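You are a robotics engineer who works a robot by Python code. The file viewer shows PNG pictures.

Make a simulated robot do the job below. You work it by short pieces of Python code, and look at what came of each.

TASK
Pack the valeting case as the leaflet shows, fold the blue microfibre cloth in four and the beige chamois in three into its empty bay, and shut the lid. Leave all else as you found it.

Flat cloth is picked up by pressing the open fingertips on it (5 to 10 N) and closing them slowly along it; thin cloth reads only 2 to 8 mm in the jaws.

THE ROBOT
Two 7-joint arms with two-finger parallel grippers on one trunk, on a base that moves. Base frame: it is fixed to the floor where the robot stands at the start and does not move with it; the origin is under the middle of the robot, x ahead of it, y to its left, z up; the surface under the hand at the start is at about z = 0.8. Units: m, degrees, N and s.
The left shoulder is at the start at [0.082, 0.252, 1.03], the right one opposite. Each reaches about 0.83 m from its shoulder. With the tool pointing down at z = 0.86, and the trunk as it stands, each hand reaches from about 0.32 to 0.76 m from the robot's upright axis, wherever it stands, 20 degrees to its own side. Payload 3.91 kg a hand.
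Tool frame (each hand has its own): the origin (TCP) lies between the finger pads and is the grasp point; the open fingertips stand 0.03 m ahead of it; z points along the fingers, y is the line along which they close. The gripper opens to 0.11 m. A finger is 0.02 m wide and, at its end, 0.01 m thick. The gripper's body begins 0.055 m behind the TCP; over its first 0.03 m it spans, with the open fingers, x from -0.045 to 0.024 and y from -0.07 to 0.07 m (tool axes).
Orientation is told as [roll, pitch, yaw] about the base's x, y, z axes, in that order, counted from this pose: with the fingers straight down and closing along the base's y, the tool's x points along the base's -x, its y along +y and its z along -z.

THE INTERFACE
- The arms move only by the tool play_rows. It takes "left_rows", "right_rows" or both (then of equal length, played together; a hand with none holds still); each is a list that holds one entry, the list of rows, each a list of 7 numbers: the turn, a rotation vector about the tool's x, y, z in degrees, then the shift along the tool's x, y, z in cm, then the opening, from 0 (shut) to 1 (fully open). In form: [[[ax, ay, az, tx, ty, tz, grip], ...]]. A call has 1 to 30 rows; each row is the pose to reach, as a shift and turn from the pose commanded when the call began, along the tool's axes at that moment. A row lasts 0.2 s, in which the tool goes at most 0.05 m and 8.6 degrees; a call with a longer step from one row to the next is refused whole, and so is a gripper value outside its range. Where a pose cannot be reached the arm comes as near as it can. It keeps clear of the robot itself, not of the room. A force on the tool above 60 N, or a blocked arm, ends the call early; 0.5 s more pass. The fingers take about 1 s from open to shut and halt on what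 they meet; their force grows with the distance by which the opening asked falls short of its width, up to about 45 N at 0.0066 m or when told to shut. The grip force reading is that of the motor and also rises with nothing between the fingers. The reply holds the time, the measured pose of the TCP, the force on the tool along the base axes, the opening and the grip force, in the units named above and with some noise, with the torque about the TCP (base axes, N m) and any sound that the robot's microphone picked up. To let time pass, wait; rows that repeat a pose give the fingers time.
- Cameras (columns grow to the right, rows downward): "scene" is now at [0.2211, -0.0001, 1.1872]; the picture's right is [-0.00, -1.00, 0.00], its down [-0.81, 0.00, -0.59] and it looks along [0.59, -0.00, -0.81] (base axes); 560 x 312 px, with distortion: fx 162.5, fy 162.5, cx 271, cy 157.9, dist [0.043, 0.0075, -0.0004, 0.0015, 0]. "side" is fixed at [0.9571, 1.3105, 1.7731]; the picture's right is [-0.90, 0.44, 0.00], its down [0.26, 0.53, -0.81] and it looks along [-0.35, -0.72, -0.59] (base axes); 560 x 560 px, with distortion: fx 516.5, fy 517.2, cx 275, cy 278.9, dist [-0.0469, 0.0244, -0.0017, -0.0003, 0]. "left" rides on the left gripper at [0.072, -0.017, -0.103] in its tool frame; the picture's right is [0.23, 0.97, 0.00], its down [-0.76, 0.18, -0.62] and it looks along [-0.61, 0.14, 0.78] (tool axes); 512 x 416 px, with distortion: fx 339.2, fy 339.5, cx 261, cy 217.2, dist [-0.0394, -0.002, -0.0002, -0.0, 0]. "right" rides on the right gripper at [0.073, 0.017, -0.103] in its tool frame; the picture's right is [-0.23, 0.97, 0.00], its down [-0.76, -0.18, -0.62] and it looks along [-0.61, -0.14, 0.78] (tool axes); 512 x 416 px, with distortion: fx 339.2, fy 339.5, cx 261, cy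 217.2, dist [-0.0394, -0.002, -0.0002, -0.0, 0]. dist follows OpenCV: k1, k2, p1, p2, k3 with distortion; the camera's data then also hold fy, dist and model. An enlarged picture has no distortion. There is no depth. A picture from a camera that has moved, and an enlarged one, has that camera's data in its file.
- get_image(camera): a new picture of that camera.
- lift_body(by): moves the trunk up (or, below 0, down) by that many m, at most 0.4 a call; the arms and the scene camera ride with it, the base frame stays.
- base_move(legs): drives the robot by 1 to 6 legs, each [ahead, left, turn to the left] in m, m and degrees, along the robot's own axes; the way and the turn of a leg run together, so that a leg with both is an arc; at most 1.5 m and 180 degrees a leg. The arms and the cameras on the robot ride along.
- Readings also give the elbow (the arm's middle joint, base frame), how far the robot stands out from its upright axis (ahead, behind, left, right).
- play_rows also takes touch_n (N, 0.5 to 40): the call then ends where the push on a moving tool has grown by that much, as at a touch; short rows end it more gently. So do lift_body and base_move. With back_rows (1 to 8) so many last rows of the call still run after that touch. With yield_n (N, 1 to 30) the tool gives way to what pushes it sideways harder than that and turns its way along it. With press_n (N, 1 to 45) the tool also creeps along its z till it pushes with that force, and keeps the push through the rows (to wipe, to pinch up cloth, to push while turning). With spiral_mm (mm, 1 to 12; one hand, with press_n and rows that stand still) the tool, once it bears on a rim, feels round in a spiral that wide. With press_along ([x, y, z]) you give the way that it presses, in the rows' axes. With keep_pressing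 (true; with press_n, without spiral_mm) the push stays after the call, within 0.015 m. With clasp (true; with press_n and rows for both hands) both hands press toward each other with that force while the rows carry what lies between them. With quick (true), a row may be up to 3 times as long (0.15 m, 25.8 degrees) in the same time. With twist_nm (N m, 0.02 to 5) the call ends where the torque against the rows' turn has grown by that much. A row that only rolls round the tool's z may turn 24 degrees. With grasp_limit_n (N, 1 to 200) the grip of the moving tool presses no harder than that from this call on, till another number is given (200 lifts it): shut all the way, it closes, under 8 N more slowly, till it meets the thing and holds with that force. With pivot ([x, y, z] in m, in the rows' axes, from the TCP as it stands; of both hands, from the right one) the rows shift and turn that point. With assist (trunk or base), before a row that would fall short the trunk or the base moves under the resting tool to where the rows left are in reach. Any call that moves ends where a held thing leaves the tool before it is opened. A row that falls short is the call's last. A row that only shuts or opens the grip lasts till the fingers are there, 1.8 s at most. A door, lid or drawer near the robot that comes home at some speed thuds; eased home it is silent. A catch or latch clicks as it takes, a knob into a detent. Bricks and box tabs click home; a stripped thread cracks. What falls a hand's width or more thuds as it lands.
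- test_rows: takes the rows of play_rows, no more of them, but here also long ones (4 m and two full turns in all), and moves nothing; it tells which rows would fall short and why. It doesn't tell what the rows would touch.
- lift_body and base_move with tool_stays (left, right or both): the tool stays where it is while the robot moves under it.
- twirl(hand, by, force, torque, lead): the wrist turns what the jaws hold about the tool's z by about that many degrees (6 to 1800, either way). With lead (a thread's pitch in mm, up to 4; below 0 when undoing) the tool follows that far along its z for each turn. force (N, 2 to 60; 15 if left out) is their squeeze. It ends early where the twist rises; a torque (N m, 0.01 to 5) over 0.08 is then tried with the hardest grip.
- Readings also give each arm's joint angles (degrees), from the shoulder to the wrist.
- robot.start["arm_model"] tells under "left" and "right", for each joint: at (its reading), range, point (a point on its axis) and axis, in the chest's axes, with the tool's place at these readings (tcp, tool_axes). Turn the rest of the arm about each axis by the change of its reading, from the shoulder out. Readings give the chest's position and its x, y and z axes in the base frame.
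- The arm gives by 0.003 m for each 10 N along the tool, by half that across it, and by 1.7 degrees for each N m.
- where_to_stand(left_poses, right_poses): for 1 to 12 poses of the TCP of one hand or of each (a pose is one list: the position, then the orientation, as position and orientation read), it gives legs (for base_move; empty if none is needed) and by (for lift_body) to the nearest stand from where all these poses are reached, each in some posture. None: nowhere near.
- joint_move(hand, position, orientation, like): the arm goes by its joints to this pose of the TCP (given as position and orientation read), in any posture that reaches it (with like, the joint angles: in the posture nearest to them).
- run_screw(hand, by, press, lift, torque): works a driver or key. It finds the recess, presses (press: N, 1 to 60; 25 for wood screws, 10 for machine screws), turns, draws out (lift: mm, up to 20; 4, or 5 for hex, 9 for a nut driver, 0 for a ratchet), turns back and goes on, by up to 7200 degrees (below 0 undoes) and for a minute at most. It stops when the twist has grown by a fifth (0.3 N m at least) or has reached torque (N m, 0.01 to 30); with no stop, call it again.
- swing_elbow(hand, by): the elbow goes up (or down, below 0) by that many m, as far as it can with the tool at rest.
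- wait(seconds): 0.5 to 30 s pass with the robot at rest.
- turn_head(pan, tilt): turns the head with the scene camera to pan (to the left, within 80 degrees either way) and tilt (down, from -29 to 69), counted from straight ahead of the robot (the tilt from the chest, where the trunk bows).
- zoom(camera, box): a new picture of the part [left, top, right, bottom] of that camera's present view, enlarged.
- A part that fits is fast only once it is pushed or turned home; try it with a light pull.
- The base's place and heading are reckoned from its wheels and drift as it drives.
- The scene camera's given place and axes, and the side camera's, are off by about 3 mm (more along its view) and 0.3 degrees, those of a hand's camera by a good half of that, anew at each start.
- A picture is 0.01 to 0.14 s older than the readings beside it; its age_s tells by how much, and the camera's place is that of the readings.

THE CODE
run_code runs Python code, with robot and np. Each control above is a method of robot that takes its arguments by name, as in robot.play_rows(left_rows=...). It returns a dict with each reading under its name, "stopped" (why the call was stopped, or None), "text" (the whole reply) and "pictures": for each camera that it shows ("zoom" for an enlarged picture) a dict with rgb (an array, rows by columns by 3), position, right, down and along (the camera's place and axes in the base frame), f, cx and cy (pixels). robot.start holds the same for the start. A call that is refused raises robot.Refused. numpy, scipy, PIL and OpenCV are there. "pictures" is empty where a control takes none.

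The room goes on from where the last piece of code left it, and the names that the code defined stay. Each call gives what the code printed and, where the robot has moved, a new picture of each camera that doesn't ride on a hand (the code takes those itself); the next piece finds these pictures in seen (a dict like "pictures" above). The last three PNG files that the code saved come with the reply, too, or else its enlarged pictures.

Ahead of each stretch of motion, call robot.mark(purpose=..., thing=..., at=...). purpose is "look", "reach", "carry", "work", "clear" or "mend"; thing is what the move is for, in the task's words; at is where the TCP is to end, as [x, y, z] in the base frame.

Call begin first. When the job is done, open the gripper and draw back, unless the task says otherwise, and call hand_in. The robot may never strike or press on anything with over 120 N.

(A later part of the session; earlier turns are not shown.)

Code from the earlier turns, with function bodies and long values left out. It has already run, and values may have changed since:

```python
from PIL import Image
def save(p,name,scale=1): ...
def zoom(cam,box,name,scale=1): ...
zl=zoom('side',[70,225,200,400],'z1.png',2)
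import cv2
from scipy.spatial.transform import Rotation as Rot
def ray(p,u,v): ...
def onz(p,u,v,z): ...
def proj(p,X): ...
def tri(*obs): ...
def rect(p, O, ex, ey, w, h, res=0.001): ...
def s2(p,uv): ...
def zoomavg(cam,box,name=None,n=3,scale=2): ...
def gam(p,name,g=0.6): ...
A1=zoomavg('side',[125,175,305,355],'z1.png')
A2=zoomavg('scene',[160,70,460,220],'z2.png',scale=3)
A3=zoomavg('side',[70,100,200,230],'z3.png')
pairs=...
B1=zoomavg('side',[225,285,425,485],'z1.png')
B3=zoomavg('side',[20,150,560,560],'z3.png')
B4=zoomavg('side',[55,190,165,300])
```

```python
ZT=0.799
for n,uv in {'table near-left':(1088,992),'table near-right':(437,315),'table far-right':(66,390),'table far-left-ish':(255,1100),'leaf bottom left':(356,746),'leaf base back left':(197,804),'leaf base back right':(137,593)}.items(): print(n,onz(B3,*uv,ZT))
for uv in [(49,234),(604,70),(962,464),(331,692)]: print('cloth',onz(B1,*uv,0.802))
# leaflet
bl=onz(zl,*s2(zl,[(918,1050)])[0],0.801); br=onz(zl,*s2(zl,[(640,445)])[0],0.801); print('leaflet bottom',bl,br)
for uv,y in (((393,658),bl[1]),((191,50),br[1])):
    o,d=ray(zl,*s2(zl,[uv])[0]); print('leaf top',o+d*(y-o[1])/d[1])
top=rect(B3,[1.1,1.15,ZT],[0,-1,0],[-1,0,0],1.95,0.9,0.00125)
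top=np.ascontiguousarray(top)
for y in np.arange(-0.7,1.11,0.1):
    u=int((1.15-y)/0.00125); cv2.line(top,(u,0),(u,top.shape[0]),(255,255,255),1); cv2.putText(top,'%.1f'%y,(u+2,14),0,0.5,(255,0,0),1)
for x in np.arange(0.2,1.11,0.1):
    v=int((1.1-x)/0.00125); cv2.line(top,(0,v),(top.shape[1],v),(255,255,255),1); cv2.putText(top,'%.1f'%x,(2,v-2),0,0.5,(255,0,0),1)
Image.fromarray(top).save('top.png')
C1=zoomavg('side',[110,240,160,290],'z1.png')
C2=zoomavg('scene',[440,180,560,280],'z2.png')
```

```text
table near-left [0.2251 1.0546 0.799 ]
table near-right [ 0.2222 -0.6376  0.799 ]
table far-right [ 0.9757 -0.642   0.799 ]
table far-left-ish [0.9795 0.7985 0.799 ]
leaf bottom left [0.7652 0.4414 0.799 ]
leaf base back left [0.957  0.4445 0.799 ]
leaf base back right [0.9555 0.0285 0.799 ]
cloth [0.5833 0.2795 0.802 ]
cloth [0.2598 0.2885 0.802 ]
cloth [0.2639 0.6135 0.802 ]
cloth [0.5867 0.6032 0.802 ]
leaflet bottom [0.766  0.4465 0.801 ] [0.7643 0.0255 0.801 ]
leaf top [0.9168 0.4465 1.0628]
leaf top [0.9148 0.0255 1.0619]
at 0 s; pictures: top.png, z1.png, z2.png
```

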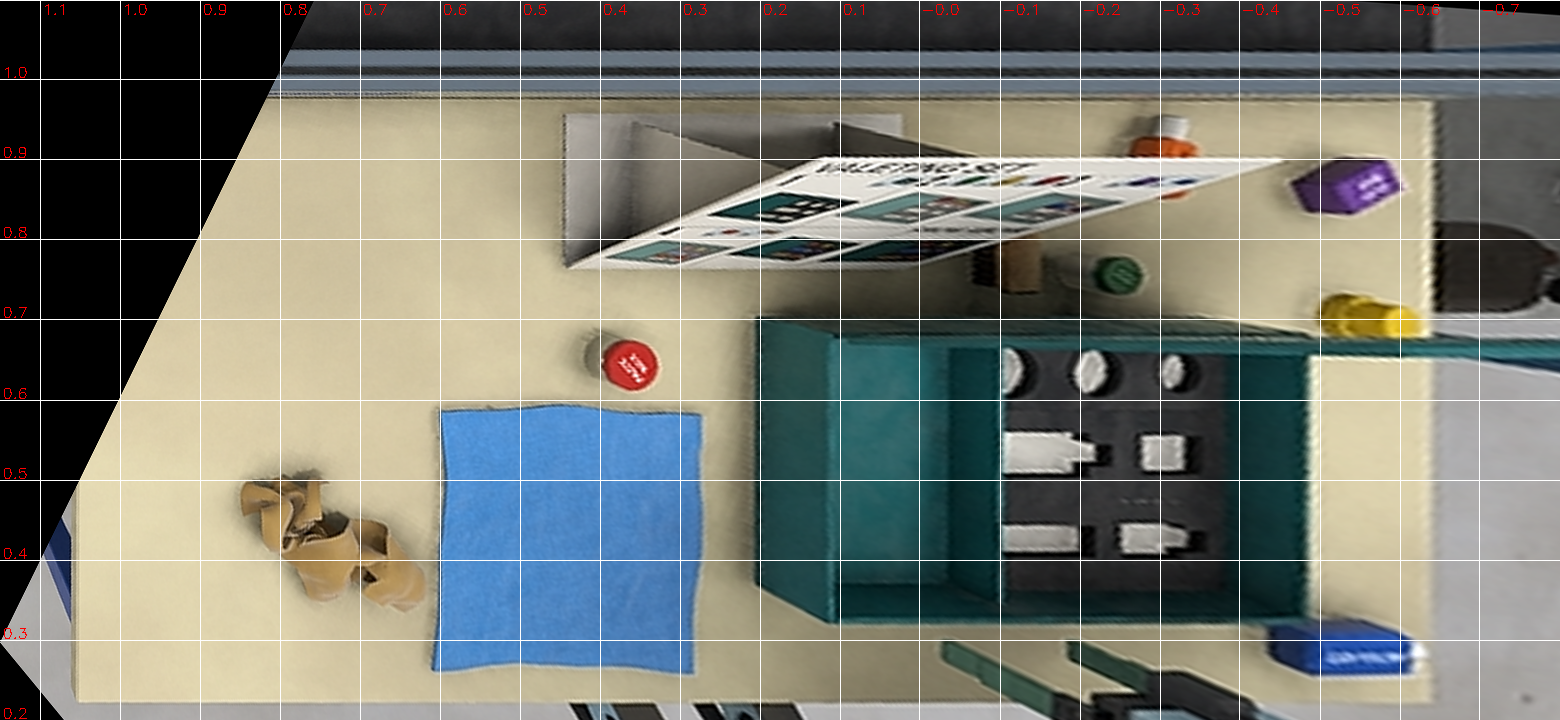

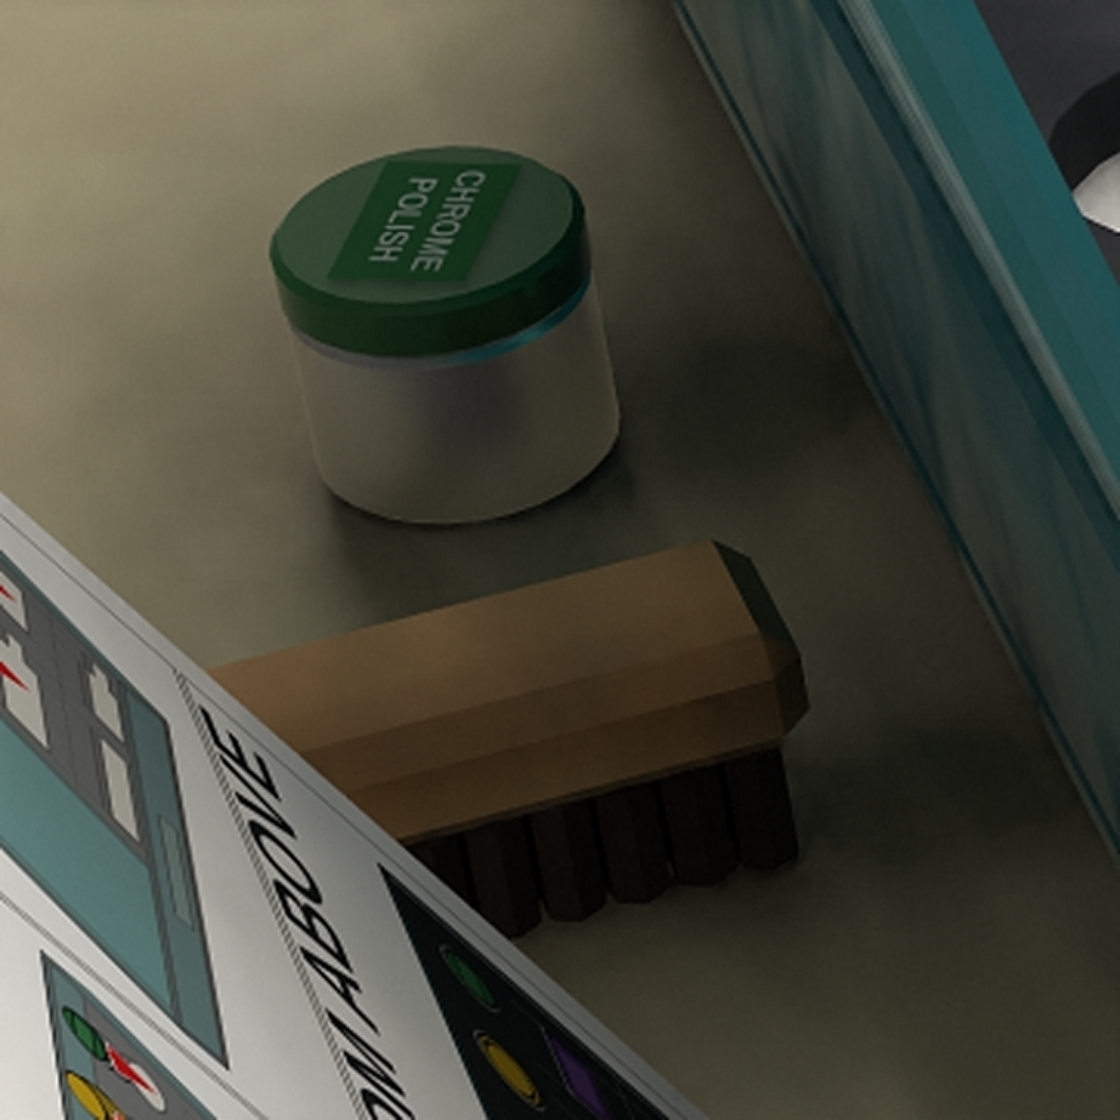

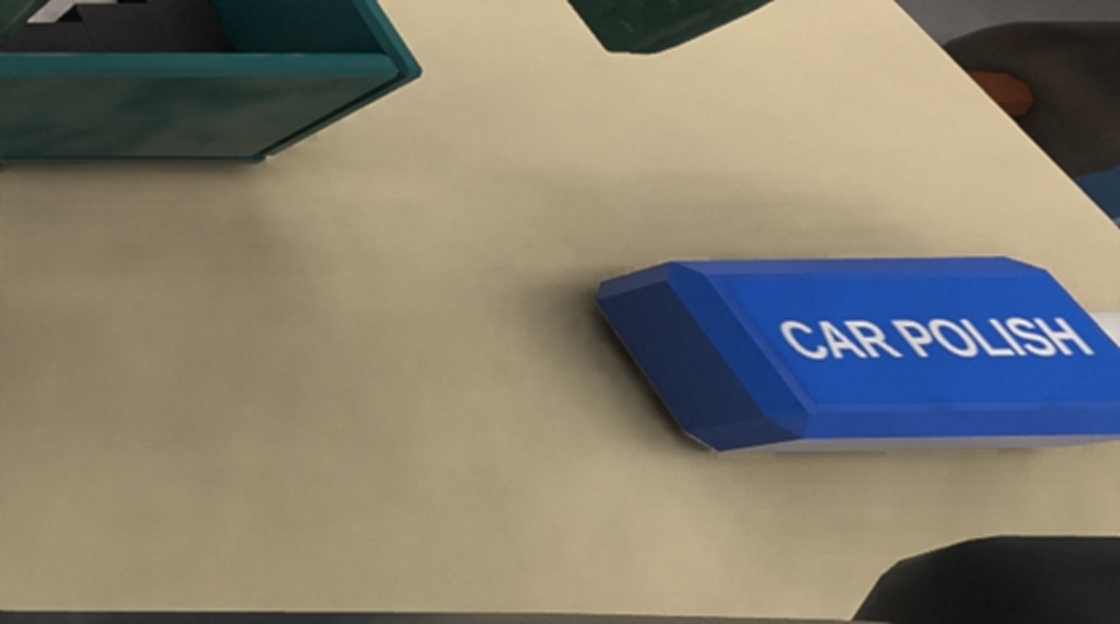

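```python
D1=zoomavg('scene',[380,0,560,100],'z1.png')
D2=zoomavg('scene',[460,130,560,230],'z2.png')
D3=zoomavg('side',[0,0,280,280],'z3.png')
for P in ([0.87,-0.5,0.83],[0.9,-0.27,0.83],[0.8,-0.08,0.83],[0.764,-0.18,0.84],[0.71,-0.51,0.84]):
    try:
        r=robot.where_to_stand(right_poses=[P+[0,0,0]]); print(P,r['text'])
    except Exception as e: print(e)
```

```text
[0.87, -0.5, 0.83] legs: [[0.15, -0.225, 0.0], [0.0, 0.0, 15.0]]
by: 0.1
[0.9, -0.27, 0.83] legs: [[0.6, -0.75, 0.0], [0.0, 0.0, 90.0]]
by: 0.0
[0.8, -0.08, 0.83] legs: [[0.075, 0.075, 0.0], [0.0, 0.0, 30.0]]
by: 0.0
[0.764, -0.18, 0.84] legs: [[0.075, 0.0, 0.0], [0.0, 0.0, 30.0]]
by: 0.0
[0.71, -0.51, 0.84] legs: [[0.15, -0.075, 0.0]]
by: 0.0
at 0 s; pictures: scene, side, z1.png, z2.png, z3.png
```

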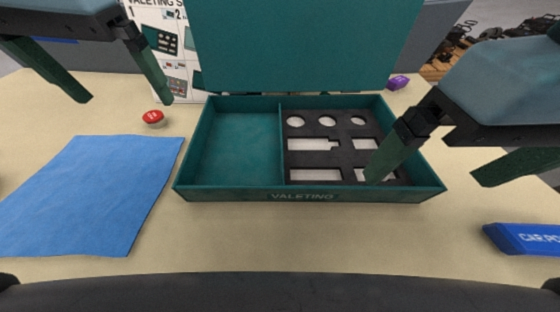

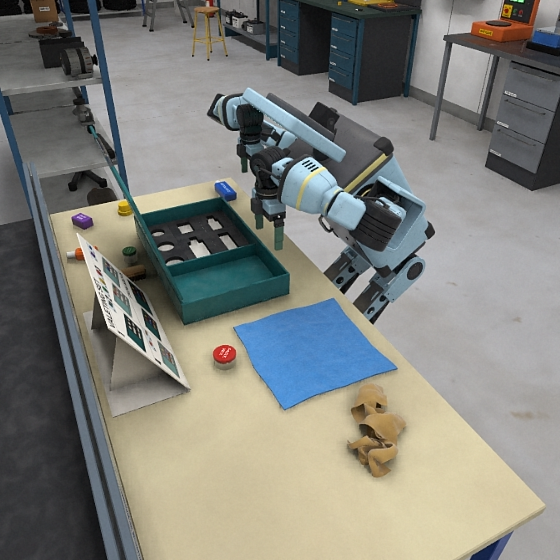

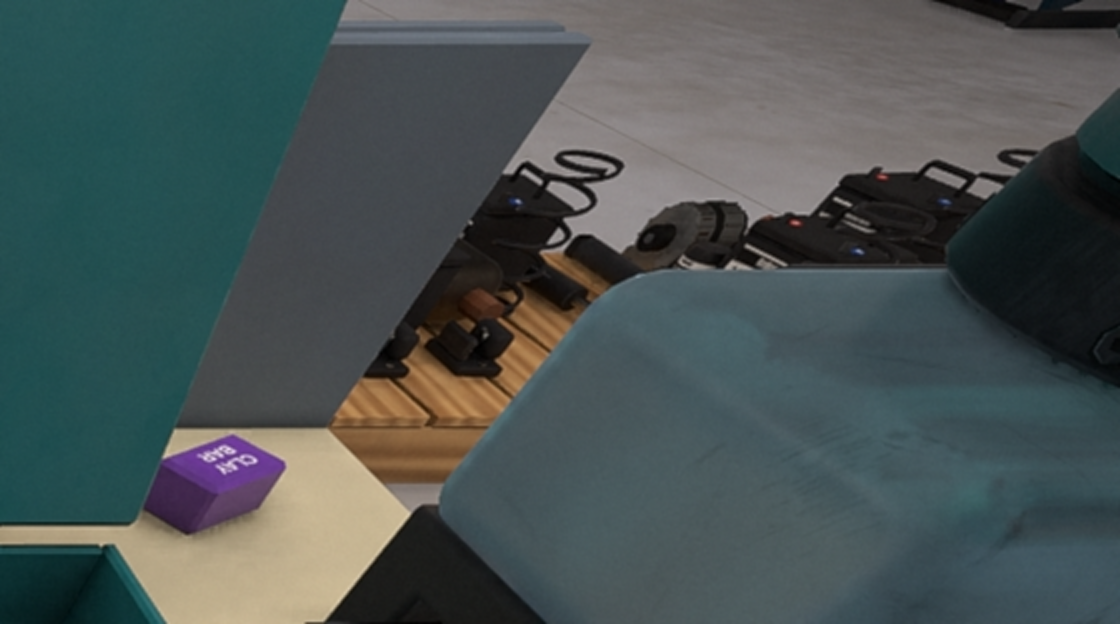

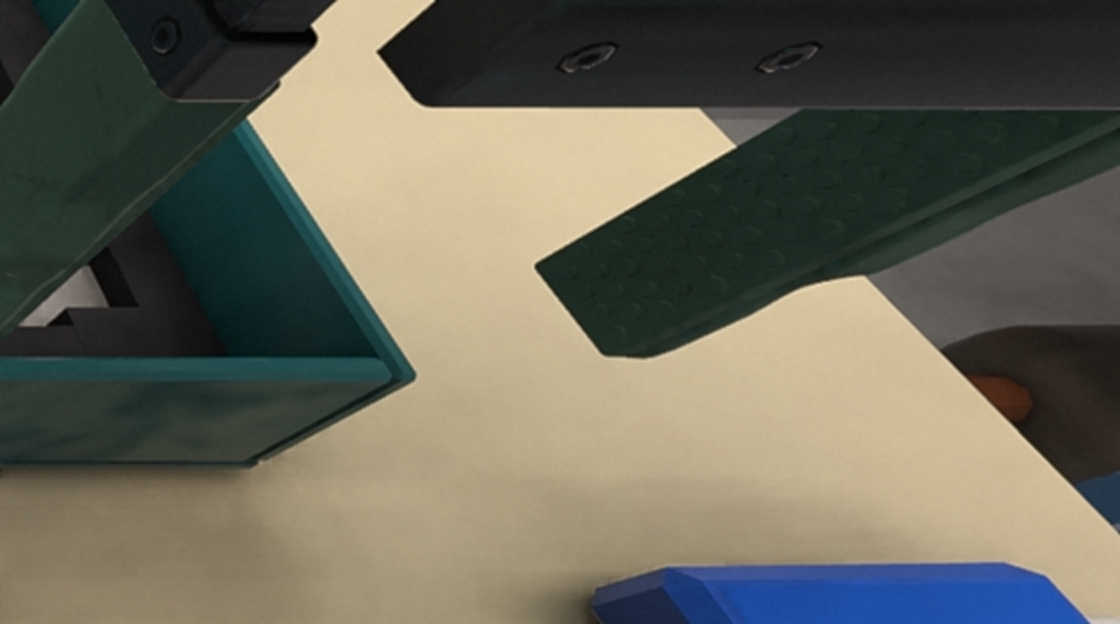

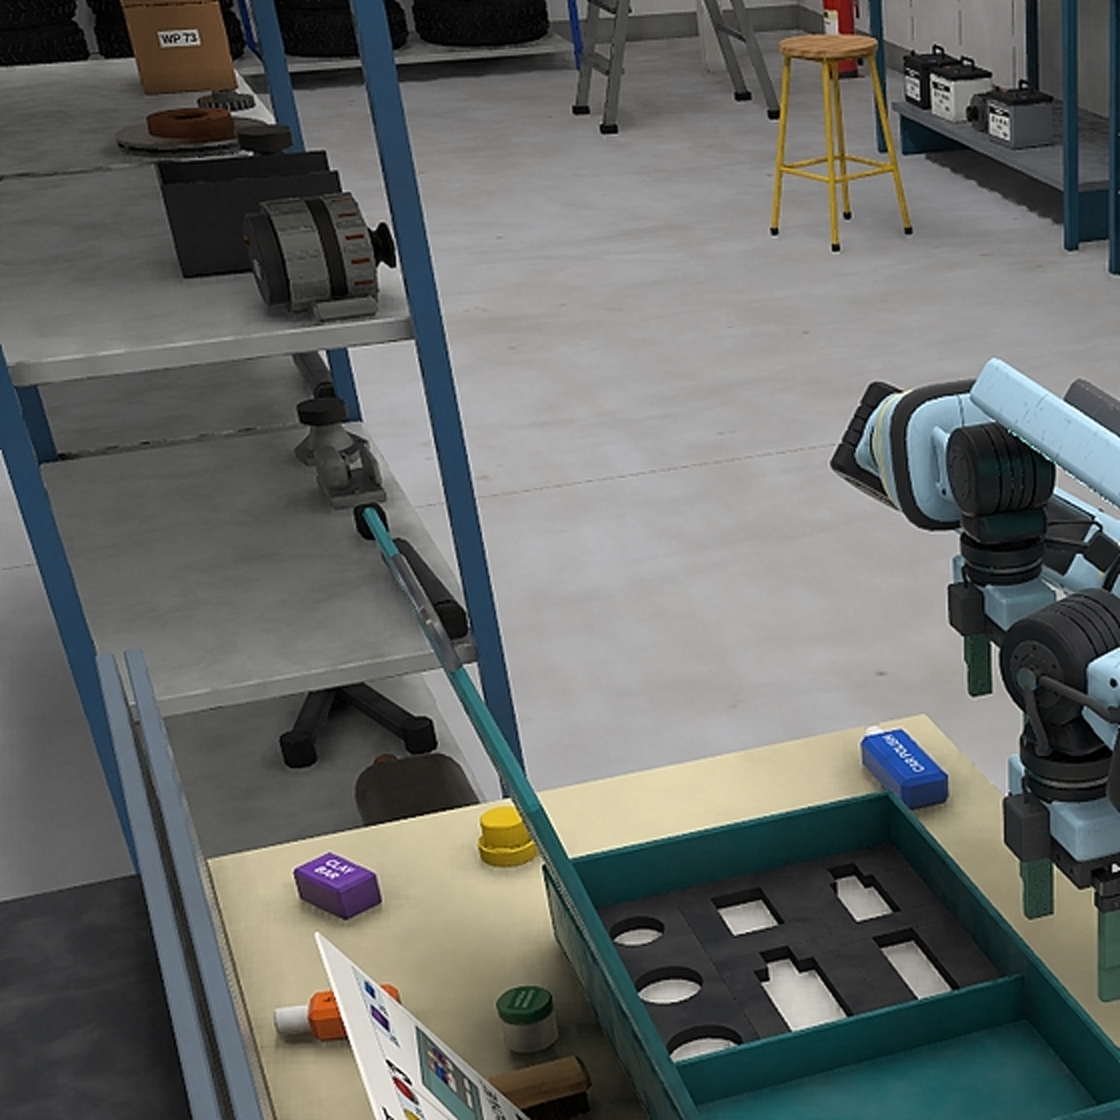

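```python
def onx(p,u,v,x):
    o,d=ray(p,u,v); return o+d*(x-o[0])/d[0]
def ony(p,u,v,y):
    o,d=ray(p,u,v); return o+d*(y-o[1])/d[1]
print('panel top',onx(D1,590,42,0.98), tri((D1,590,42),(D3,140,650)))
# post
for y in (-1.0,-1.2,-1.4,-1.6,-1.8,-2.0):
    print(y,ony(D3,372,0,y),ony(D3,470,560,y),ony(D3,505,740,y), 'scene',ony(D2,1105,490,y))
print('sack',tri((D3,395,760),(D2,1000,397)))
print('pallet',onz(D1,400,480,0), onz(D1,400,425,0.14))
```

```text
panel top [ 0.98   -0.6535  1.0173] (array([ 0.9775, -0.65  ,  1.0152]), [0.0029, 0.0029])
-1.0 [ 0.6128 -1.      1.4757] [ 0.6207 -1.      0.9156] [ 0.6198 -1.      0.6927] scene [ 0.4359 -1.      0.5988]
-1.2 [ 0.583 -1.2    1.45 ] [ 0.5916 -1.2     0.8414] [ 0.5906 -1.2     0.5991] scene [ 0.4789 -1.2     0.4811]
-1.4 [ 0.5532 -1.4     1.4243] [ 0.5624 -1.4     0.7671] [ 0.5614 -1.4     0.5056] scene [ 0.5218 -1.4     0.3634]
-1.6 [ 0.5234 -1.6     1.3985] [ 0.5333 -1.6     0.6929] [ 0.5322 -1.6     0.4121] scene [ 0.5648 -1.6     0.2458]
-1.8 [ 0.4936 -1.8     1.3728] [ 0.5042 -1.8     0.6187] [ 0.503  -1.8     0.3186] scene [ 0.6078 -1.8     0.1281]
-2.0 [ 0.4638 -2.      1.347 ] [ 0.4751 -2.      0.5444] [ 0.4738 -2.      0.225 ] scene [ 0.6507 -2.      0.0104]
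sack (array([ 0.6682, -1.5896,  0.3346]), [0.0803, 0.0803])
pallet [ 2.3105 -2.0389  0.    ] [ 2.2665 -1.91    0.14  ]
at 0 s; pictures: none, as the robot has not moved
```

```python
def topview(p,x0,x1,y0,y1,z,res=0.0004,name=None,step=0.02,g=0.7,marks=()):
    # x up, y to the left; x0<x1,y0<y1
    im=rect(p,[x1,y1,z],[0,-1,0],[-1,0,0],y1-y0,x1-x0,res)
    im=np.ascontiguousarray((255*(im/255.)**g).astype(np.uint8))
    if step:
        ov=im.copy()
        for y in np.arange(np.ceil(y0/step)*step,y1,step):
            u=int(round((y1-y)/res)); cv2.line(ov,(u,0),(u,im.shape[0]),(255,255,0),1); cv2.putText(im,'%.2f'%y,(u+2,12),0,0.4,(255,60,60),1)
        for x in np.arange(np.ceil(x0/step)*step,x1,step):
            v=int(round((x1-x)/res)); cv2.line(ov,(0,v),(im.shape[1],v),(255,255,0),1); cv2.putText(im,'%.2f'%x,(2,v-2),0,0.4,(255,60,60),1)
        im=cv2.addWeighted(im,0.78,ov,0.22,0)
    for m in marks:
        pts=np.array([[(y1-q[1])/res,(x1-q[0])/res] for q in m]); cv2.polylines(im,[np.round(pts*16).astype(np.int32)],True,(255,0,255),1,cv2.LINE_AA,4)
    if name: Image.fromarray(im).save(name)
    return im
def boxfor(cam,pts,margin=4):
    p=robot.get_image(camera=cam)['pictures'][cam]
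    uv=proj(p,pts); h,w=p['rgb'].shape[:2]
    return [float(max(0,uv[:,0].min()-margin)),float(max(0,uv[:,1].min()-margin)),float(min(w,uv[:,0].max()+margin)),float(min(h,uv[:,1].max()+margin))]
def cube(c,r):
    r=np.ones(3)*r
    return np.array([np.array(c)+r*np.array([a,b,d]) for a in(-1,1) for b in(-1,1) for d in(-1,1)])
def zat(cam,c,r,name=None,n=3,scale=2): return zoomavg(cam,boxfor(cam,cube(c,r)),name,n,scale)
F1=zat('scene',[0.54,-0.19,0.824],[0.15,0.15,0.001])
topview(F1,0.39,0.70,-0.35,-0.02,0.824,0.0003,'t1.png')
R1=zat('side',[0.65,0.38,0.82],0.04,'z1.png')
R2=zat('scene',[0.65,0.38,0.82],0.04,'z2.png')
```

```text
at 0 s; pictures: t1.png, z1.png, z2.png
```

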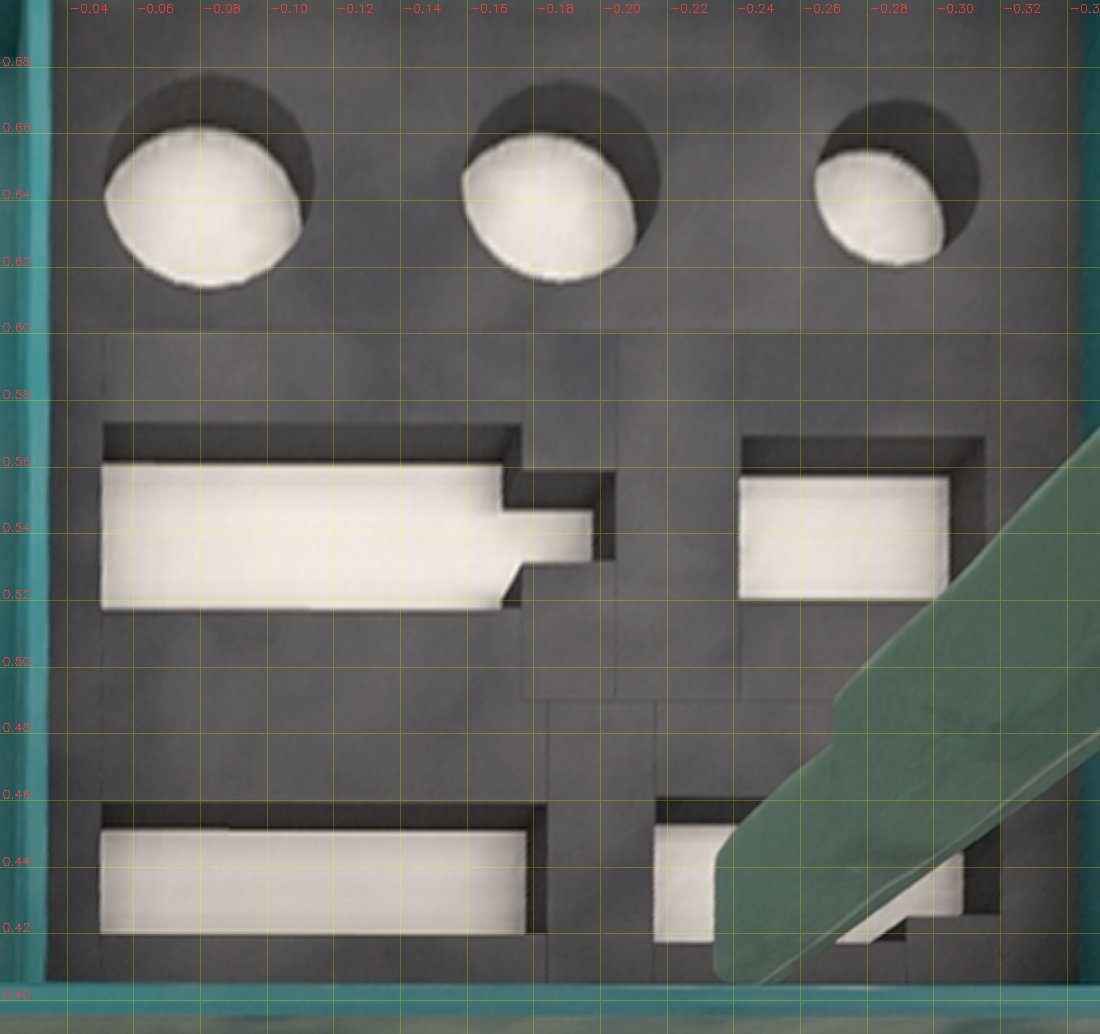

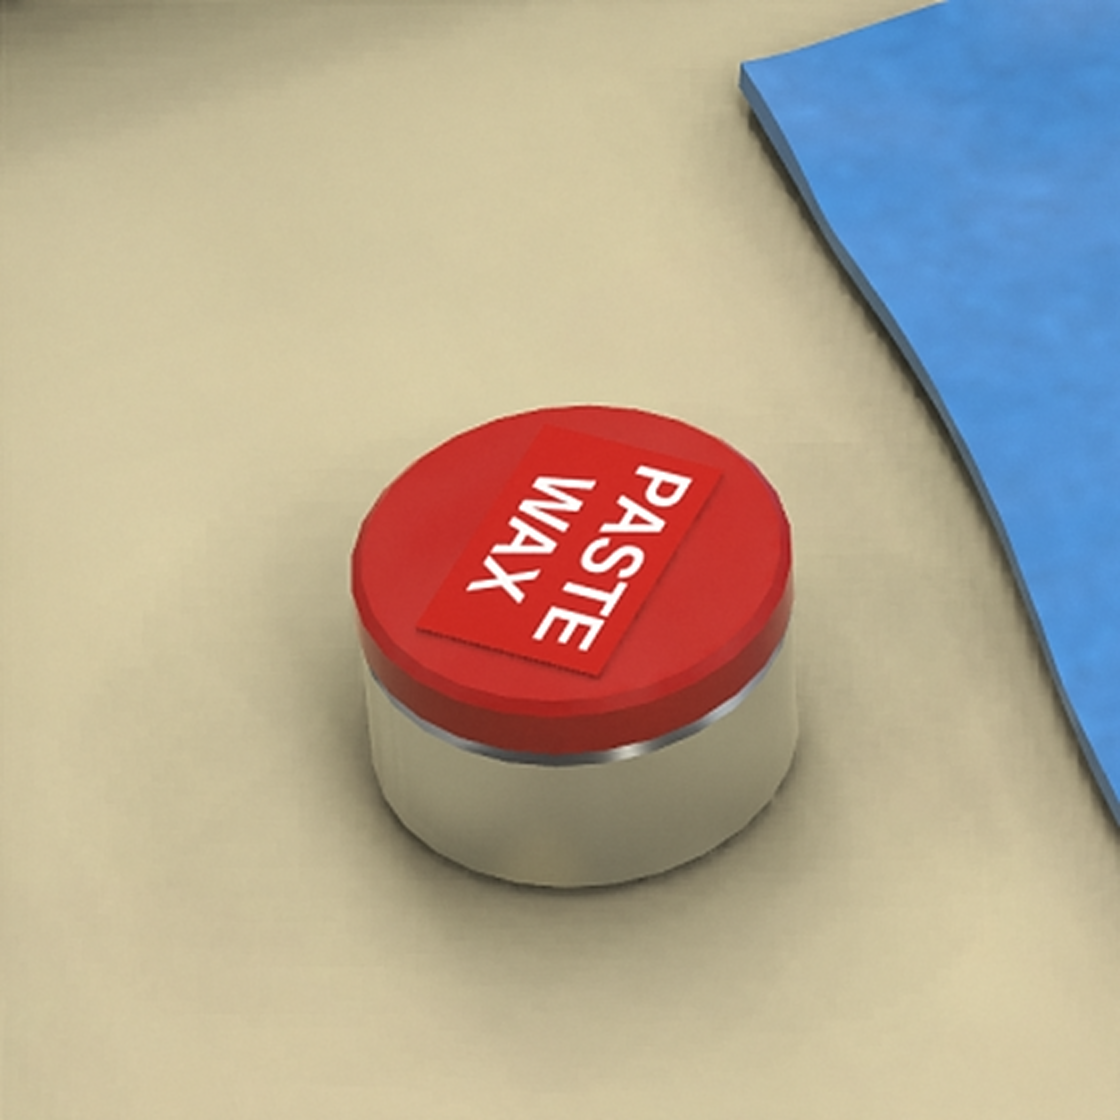

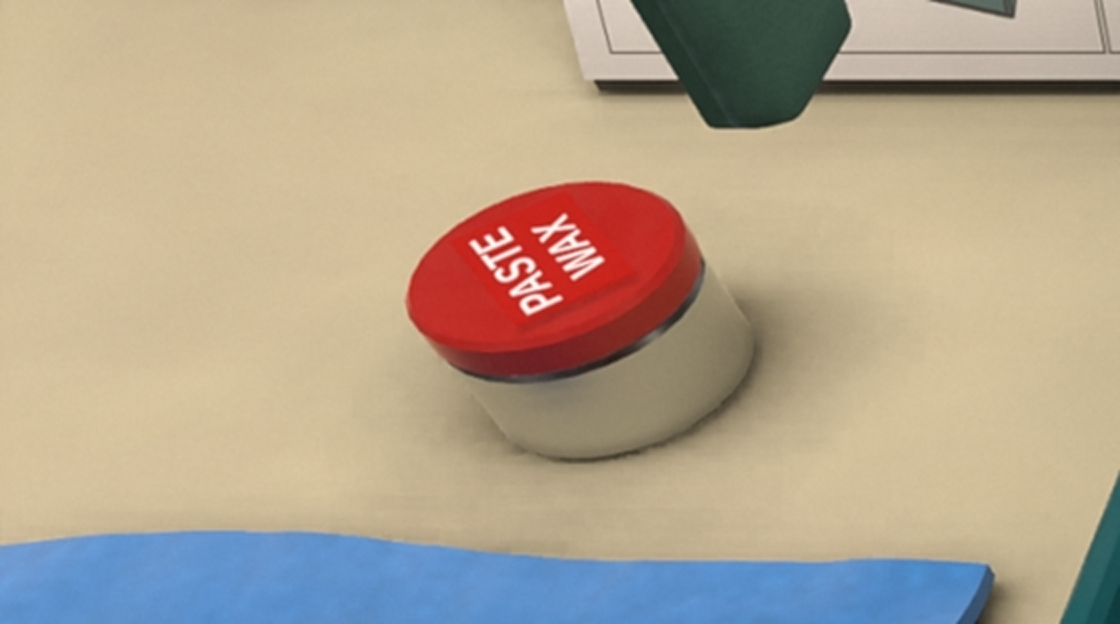

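```python
G1=zoomavg('right',[90,80,440,300],'z1.png',scale=3)
G2=zoomavg('left',[200,100,512,290],'z2.png',scale=3)
G3=zoomavg('side',[150,205,250,285],'z3.png',scale=2)
```

```text
at 0 s; pictures: z1.png, z2.png, z3.png
```

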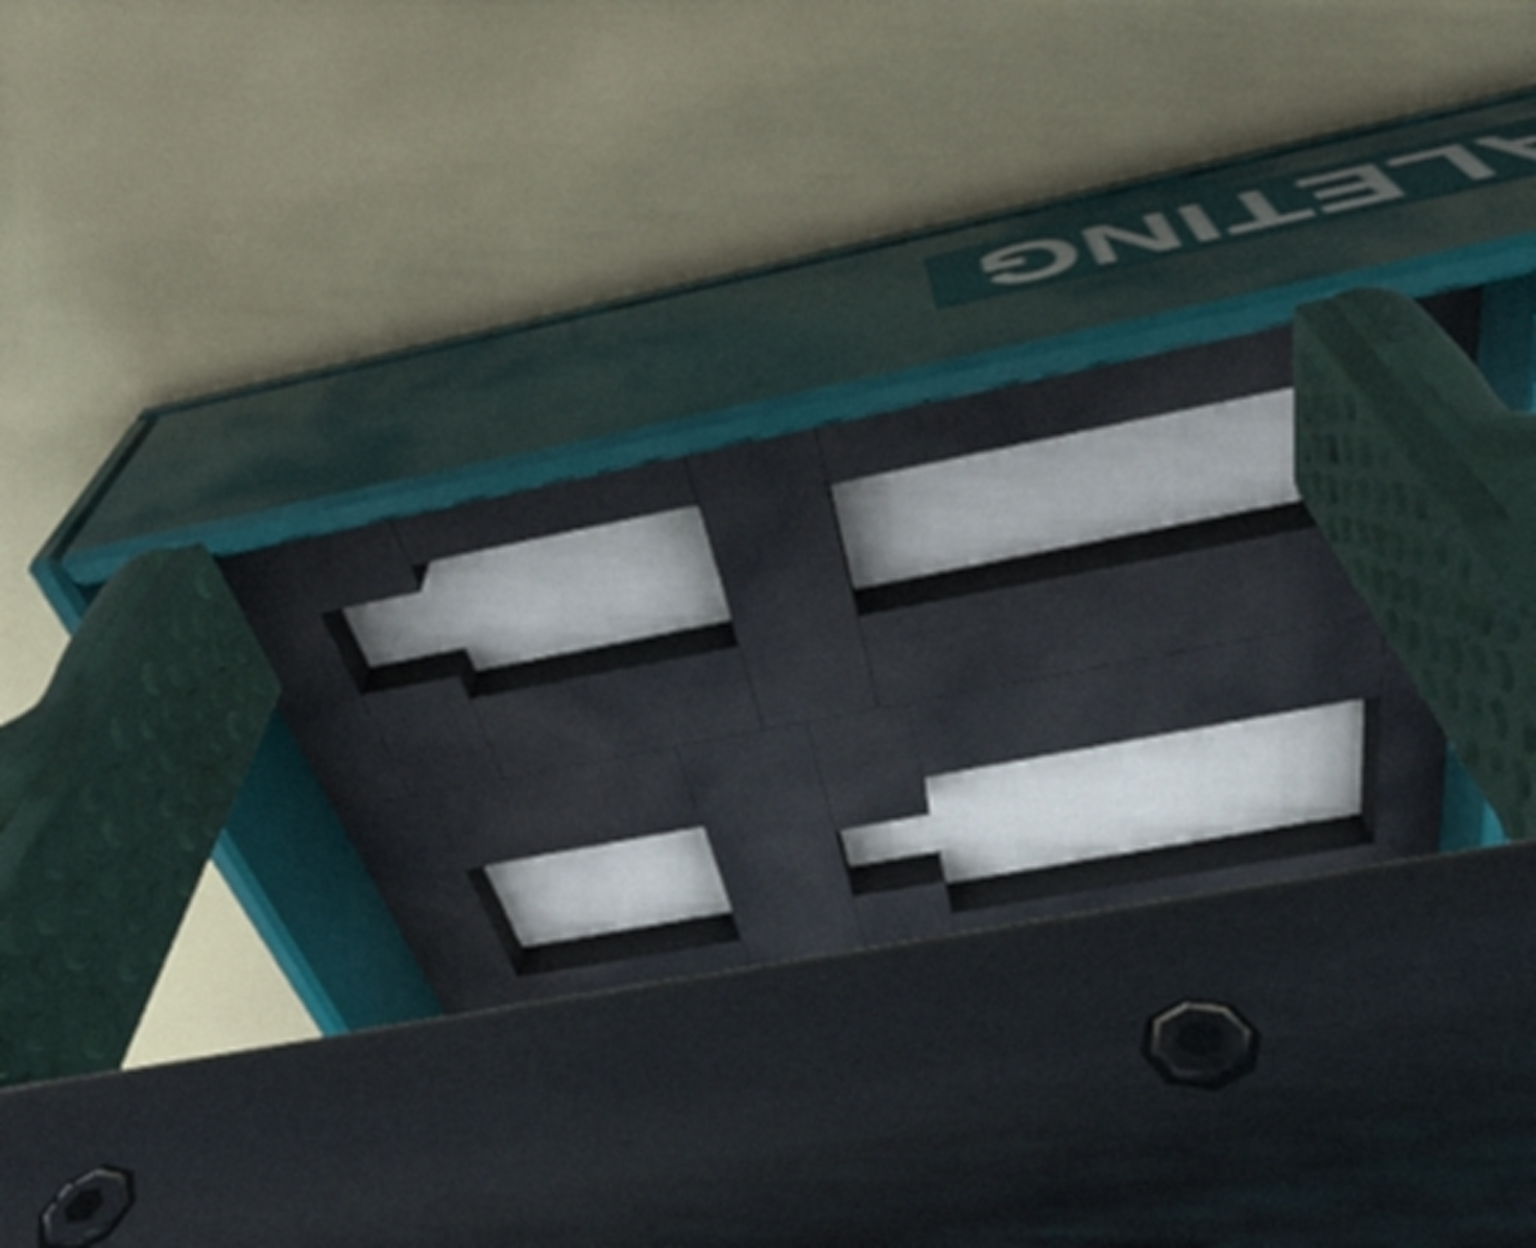

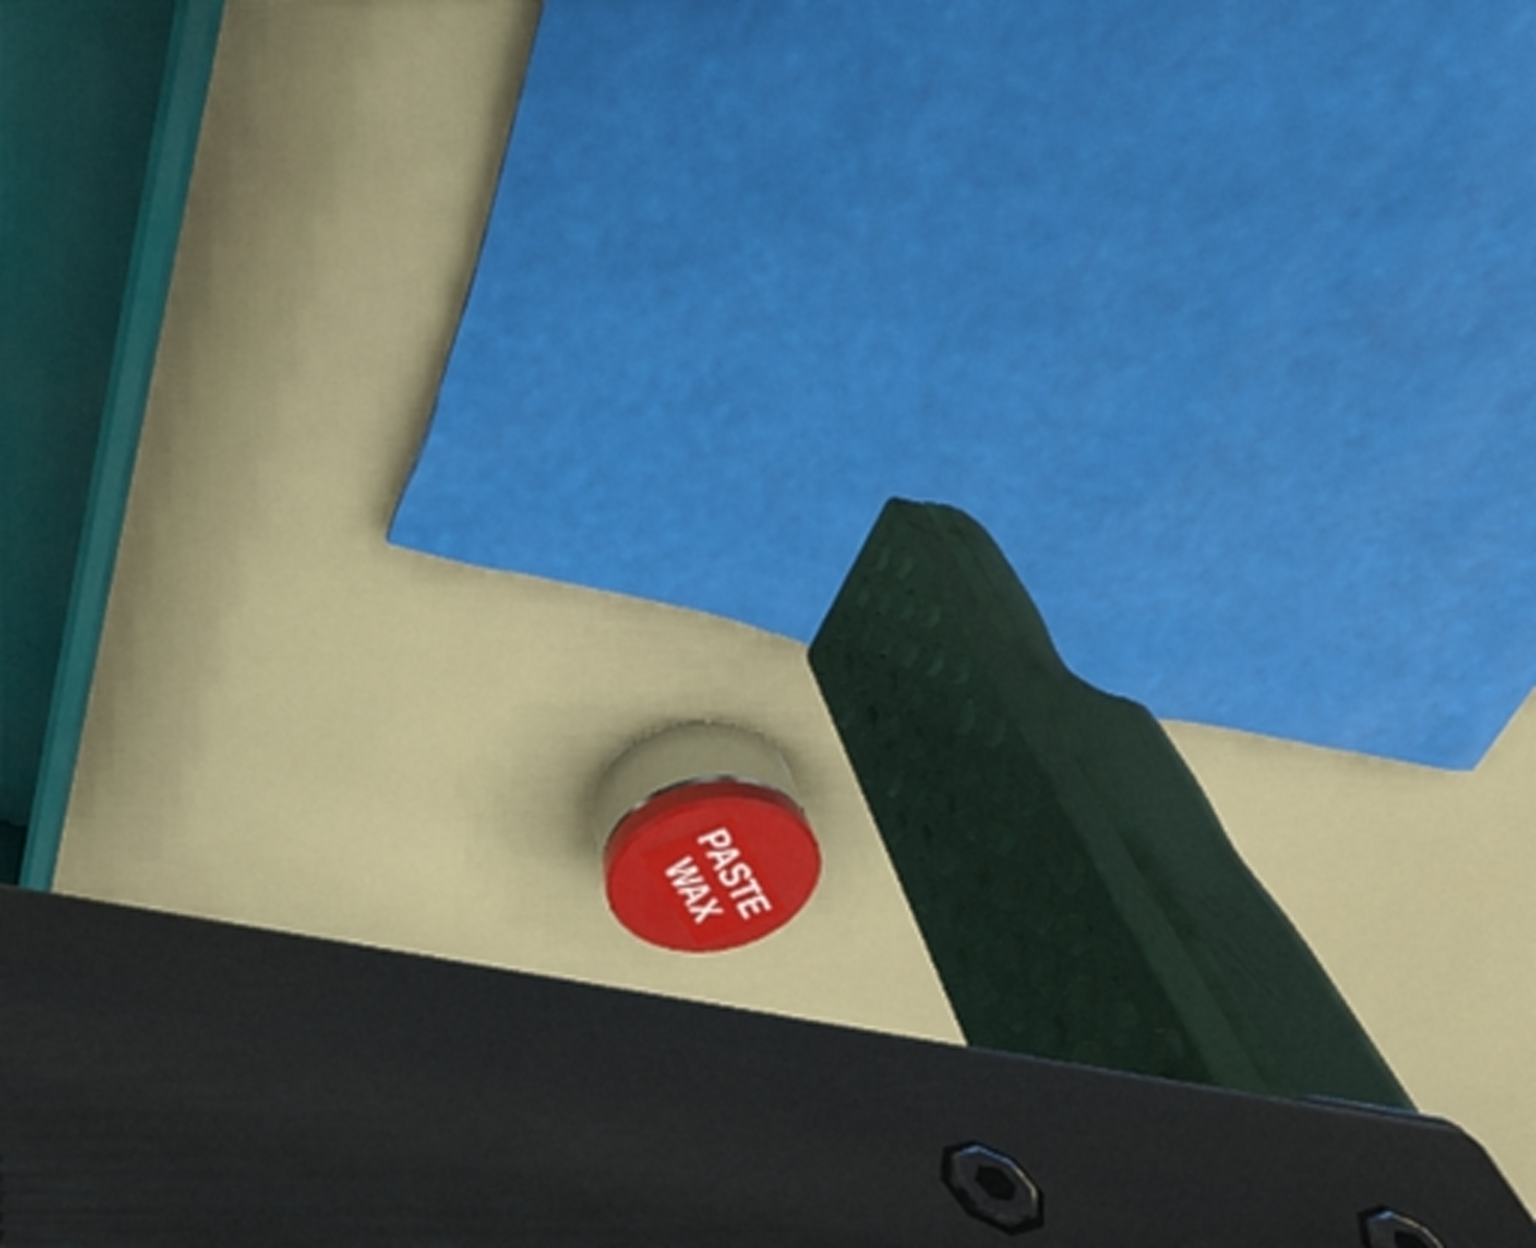

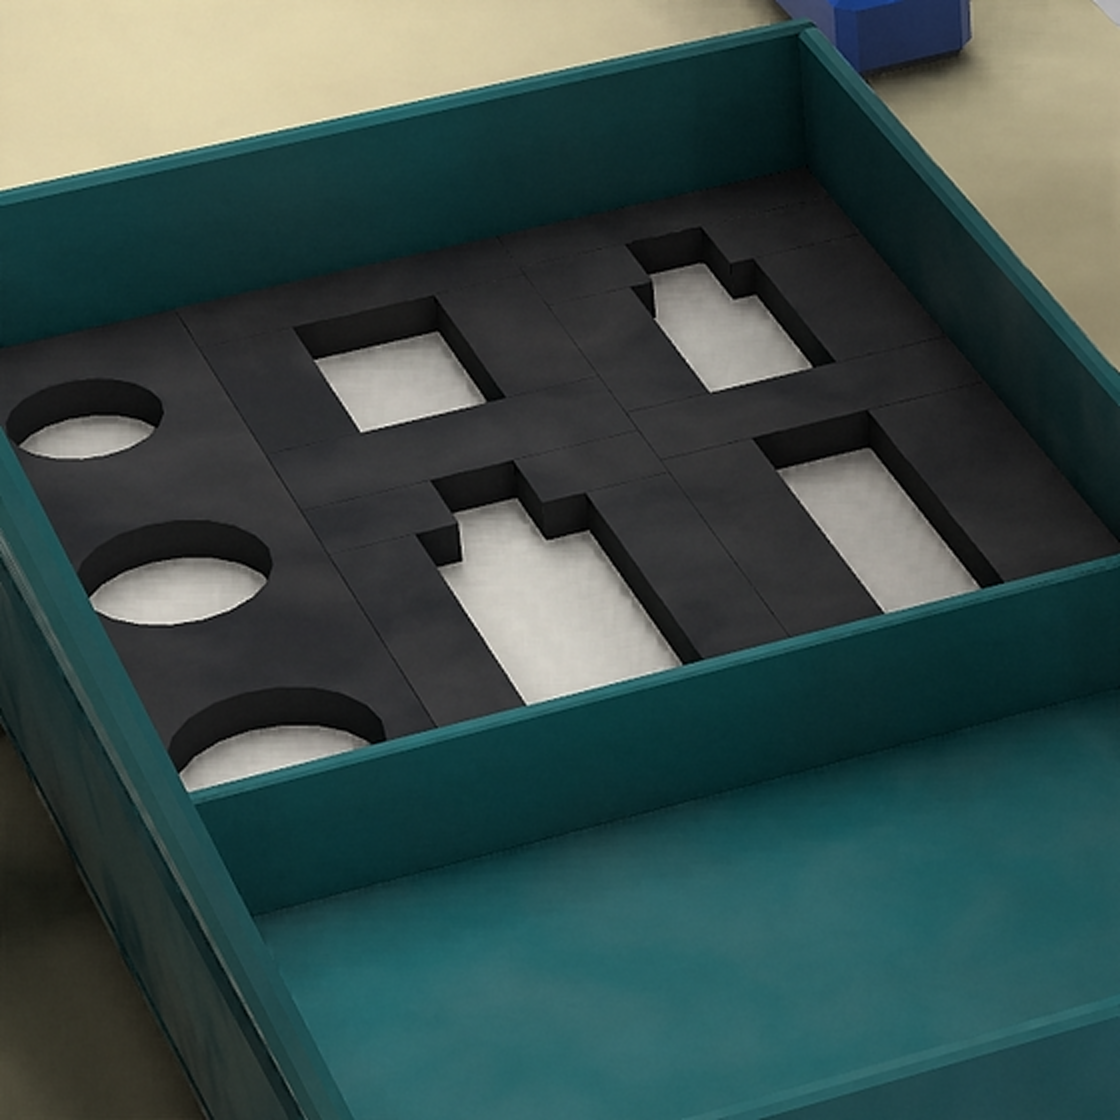

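```python
from scipy.optimize import least_squares
def t1(u,v): return tuple(proj(F1,[0.70-v*0.0003,-0.02-u*0.0003,0.824])[0])
S,D,Rr,L='scene','side','right','left'
obs={
'blue_fl':[(S,F1,t1(103,423)),(Rr,G1,(1374,841))],
'blue_nl':[(S,F1,t1(101,609)),(Rr,G1,(1379,697))],
'blue_fr':[(S,F1,t1(521,425)),(D,G3,(415,535)),(Rr,G1,(951,912))],
'blue_nr':[(S,F1,t1(521,608)),(D,G3,(586,494)),(Rr,G1,(926,777))],
'blue_kf':[(S,F1,t1(615,472)),(D,G3,(429,482)),(Rr,G1,(852,895))],
'blue_kn':[(S,F1,t1(615,562)),(D,G3,(514,461)),(Rr,G1,(836,830))],
'clay_fl':[(S,F1,t1(741,436)),(D,G3,(361,432)),(Rr,G1,(738,939))],
'clay_fr':[(S,F1,t1(985,436)),(D,G3,(294,327)),(Rr,G1,(517,975))],
'clay_nl':[(S,F1,t1(739,599)),(D,G3,(504,398)),(Rr,G1,(704,827))],
'clay_nr':[(D,G3,(436,296)),(Rr,G1,(469,870))],
'brush_fl':[(S,F1,t1(101,803))],'brush_nl':[(S,F1,t1(100,934))],
'brush_fr':[(S,F1,t1(546,804)),(D,G3,(751,439)),(Rr,G1,(859,615))],
'brush_nr':[(S,F1,t1(546,934)),(D,G3,(867,411)),(Rr,G1,(831,485))],
'or_fl':[(S,F1,t1(655,798)),(D,G3,(712,392)),(Rr,G1,(736,645))],
'or_nl':[(S,F1,t1(654,942)),(D,G3,(835,361)),(Rr,G1,(697,505))],
'or_fr':[(D,G3,(630,287)),(Rr,G1,(470,698))],
'or_nr':[(S,F1,t1(906,941)),(D,G3,(752,259)),(Rr,G1,(411,566))],
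'or_kf':[(D,G3,(625,245)),(Rr,G1,(362,693))],
'or_kn':[(S,F1,t1(1000,915)),(D,G3,(703,227)),(Rr,G1,(322,614))],
'h_red':[(S,F1,t1(209,181))],'h_yel':[(S,F1,t1(561,181))],'h_grn':[(S,F1,t1(897,182)),(D,G3,(85,419))],
'c_nrt':[(Rr,G1,(32,567)),(S,A2,(1618,716)),(D,G3,(810,21))],
'c_nlt':[(S,A2,(66,714)),(D,A1,(1025,612))],
'c_flt':[(S,A2,(278,177)),(D,A1,(357,800))],
'c_frt':[(S,A2,(1259,176)),(D,A1,(57,255))],
'c_nrb':[(Rr,G1,(143,411)),(S,A2,(1478,796))],
'c_nlb':[(S,A2,(153,796)),(D,A1,(1022,738))],
'cl_fr':[(L,G2,(388,541)),(D,R1,(743,64)),(S,R2,(988,566))],
'cl_fl':[(L,G2,(1472,769)),(D,B1,(331,690))],
'tinE':[(D,R1,(589,651)),(S,R2,(470,241)),(L,G2,(771,909))],
'tinP':[(D,R1,(640,464)),(S,R2,(561,300)),(L,G2,(698,839))],
'tinC':[(D,R1,(570,552)),(S,R2,(547,261)),(L,G2,(714,873))],
'claytop1':[(D,A3,(20,1005)),(S,D1,(233,435))],
'claytop2':[(D,A3,(95,970)),(S,D1,(286,463))],
}
def grp(k):
    if k[:2] in('bl','br','or','h_') or k.startswith('clay_'): return 'foam'
    if k.startswith('c_'): return 'rim' if k[-1]=='t' else 'tab'
    if k.startswith('cl_'): return 'cloth'
    if k.startswith('tin'): return 'tin'
    return 'claytop'
groups=['foam','rim','tab','cloth','tin','claytop']; z0=[0.824,0.875,0.799,0.802,0.84,0.83]
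names=list(obs); cams=[S,D,Rr,L]
def adj(p,dx):
    q=dict(p); Rm=Rot.from_rotvec(dx[3:]).as_matrix()
    q['position']=np.array(p['position'])+dx[:3]
    for k in('right','down','along'): q[k]=Rm@np.array(p[k])
    return q
x0=np.concatenate([np.zeros(24),z0]+[onz(obs[k][0][1],*obs[k][0][2],z0[groups.index(grp(k))])[:2] for k in names])
def pts(x): return {k:np.array([*x[30+2*i:32+2*i],x[24+groups.index(grp(k))]]) for i,k in enumerate(names)}
def res(x,pr=False):
    P=pts(x); r=[]
    for k in names:
        for c,p,uv in obs[k]:
            q=adj(p,x[6*cams.index(c):6*cams.index(c)+6]); e=(proj(q,P[k])[0]-uv)/q['f']*((P[k]-q['position'])@q['along'])
            if pr and np.abs(e).max()>0.0008: print(k,c,e)
            r+=list(e/0.0005)
    for i,c in enumerate(cams):
        r+=list(x[6*i:6*i+3]/0.003)+list(x[6*i+3:6*i+6]/np.radians(0.3))
    r.append((x[27]-x[26]-0.004)/0.001)
    return np.array(r)
sol=least_squares(res,x0,loss='soft_l1'); res(sol.x,True)
MAP=pts(sol.x); CORR={c:sol.x[6*i:6*i+6] for i,c in enumerate(cams)}
for c in cams: print(c,CORR[c][:3],np.degrees(CORR[c][3:]))
for k in names: print(k,MAP[k])
```

```text
c_flt side [0.0002 0.0014]
c_nrb scene [-0.001   0.0004]
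tinE side [-0.0008  0.0002]
tinC side [ 0.0003 -0.0013]
tinC left [-0.0002  0.0019]
scene [ 0.0011  0.0013 -0.0004] [ 0.1476 -0.1028  0.2126]
side [ 0.0015  0.0007 -0.0042] [-0.2068  0.0197  0.0982]
right [-0.0002  0.      0.0016] [ 0.5413 -0.1603  0.0659]
left [-0.0032 -0.0023  0.0016] [ 0.1718  0.0711 -0.1379]
blue_fl [ 0.5732 -0.0471  0.8255]
blue_nl [ 0.5183 -0.0471  0.8255]
blue_fr [ 0.5734 -0.1721  0.8255]
blue_nr [ 0.5184 -0.1716  0.8255]
blue_kf [ 0.5595 -0.2002  0.8255]
blue_kn [ 0.5322 -0.2     0.8255]
clay_fl [ 0.5698 -0.2379  0.8255]
clay_fr [ 0.5695 -0.3102  0.8255]
clay_nl [ 0.5222 -0.2373  0.8255]
clay_nr [ 0.5218 -0.3092  0.8255]
brush_fl [ 0.46   -0.047   0.8255]
brush_nl [ 0.4208 -0.0468  0.8255]
brush_fr [ 0.4603 -0.1797  0.8255]
brush_nr [ 0.4214 -0.1796  0.8255]
or_fl [ 0.4618 -0.2125  0.8255]
or_nl [ 0.4192 -0.2124  0.8255]
or_fr [ 0.4623 -0.2871  0.8255]
or_nr [ 0.4195 -0.2872  0.8255]
or_kf [ 0.4541 -0.3148  0.8255]
or_kn [ 0.4271 -0.3148  0.8255]
h_red [ 0.6462 -0.0786  0.8255]
h_yel [ 0.6462 -0.1837  0.8255]
h_grn [ 0.6459 -0.2838  0.8255]
c_nrt [ 0.3738 -0.3441  0.8772]
c_nlt [0.3741 0.2072 0.8772]
c_flt [0.7061 0.2069 0.8772]
c_frt [ 0.7073 -0.3445  0.8772]
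c_nrb [ 0.3743 -0.3471  0.8011]
c_nlb [0.3741 0.2076 0.8011]
cl_fr [0.5866 0.2781 0.8049]
cl_fl [0.5901 0.6017 0.8049]
tinE [0.6622 0.4102 0.8341]
tinP [0.642  0.38   0.8341]
tinC [0.6558 0.3899 0.8341]
claytop1 [ 0.9054 -0.5245  0.8313]
claytop2 [ 0.8707 -0.543   0.8313]
at 0 s; pictures: none, as the robot has not moved
```

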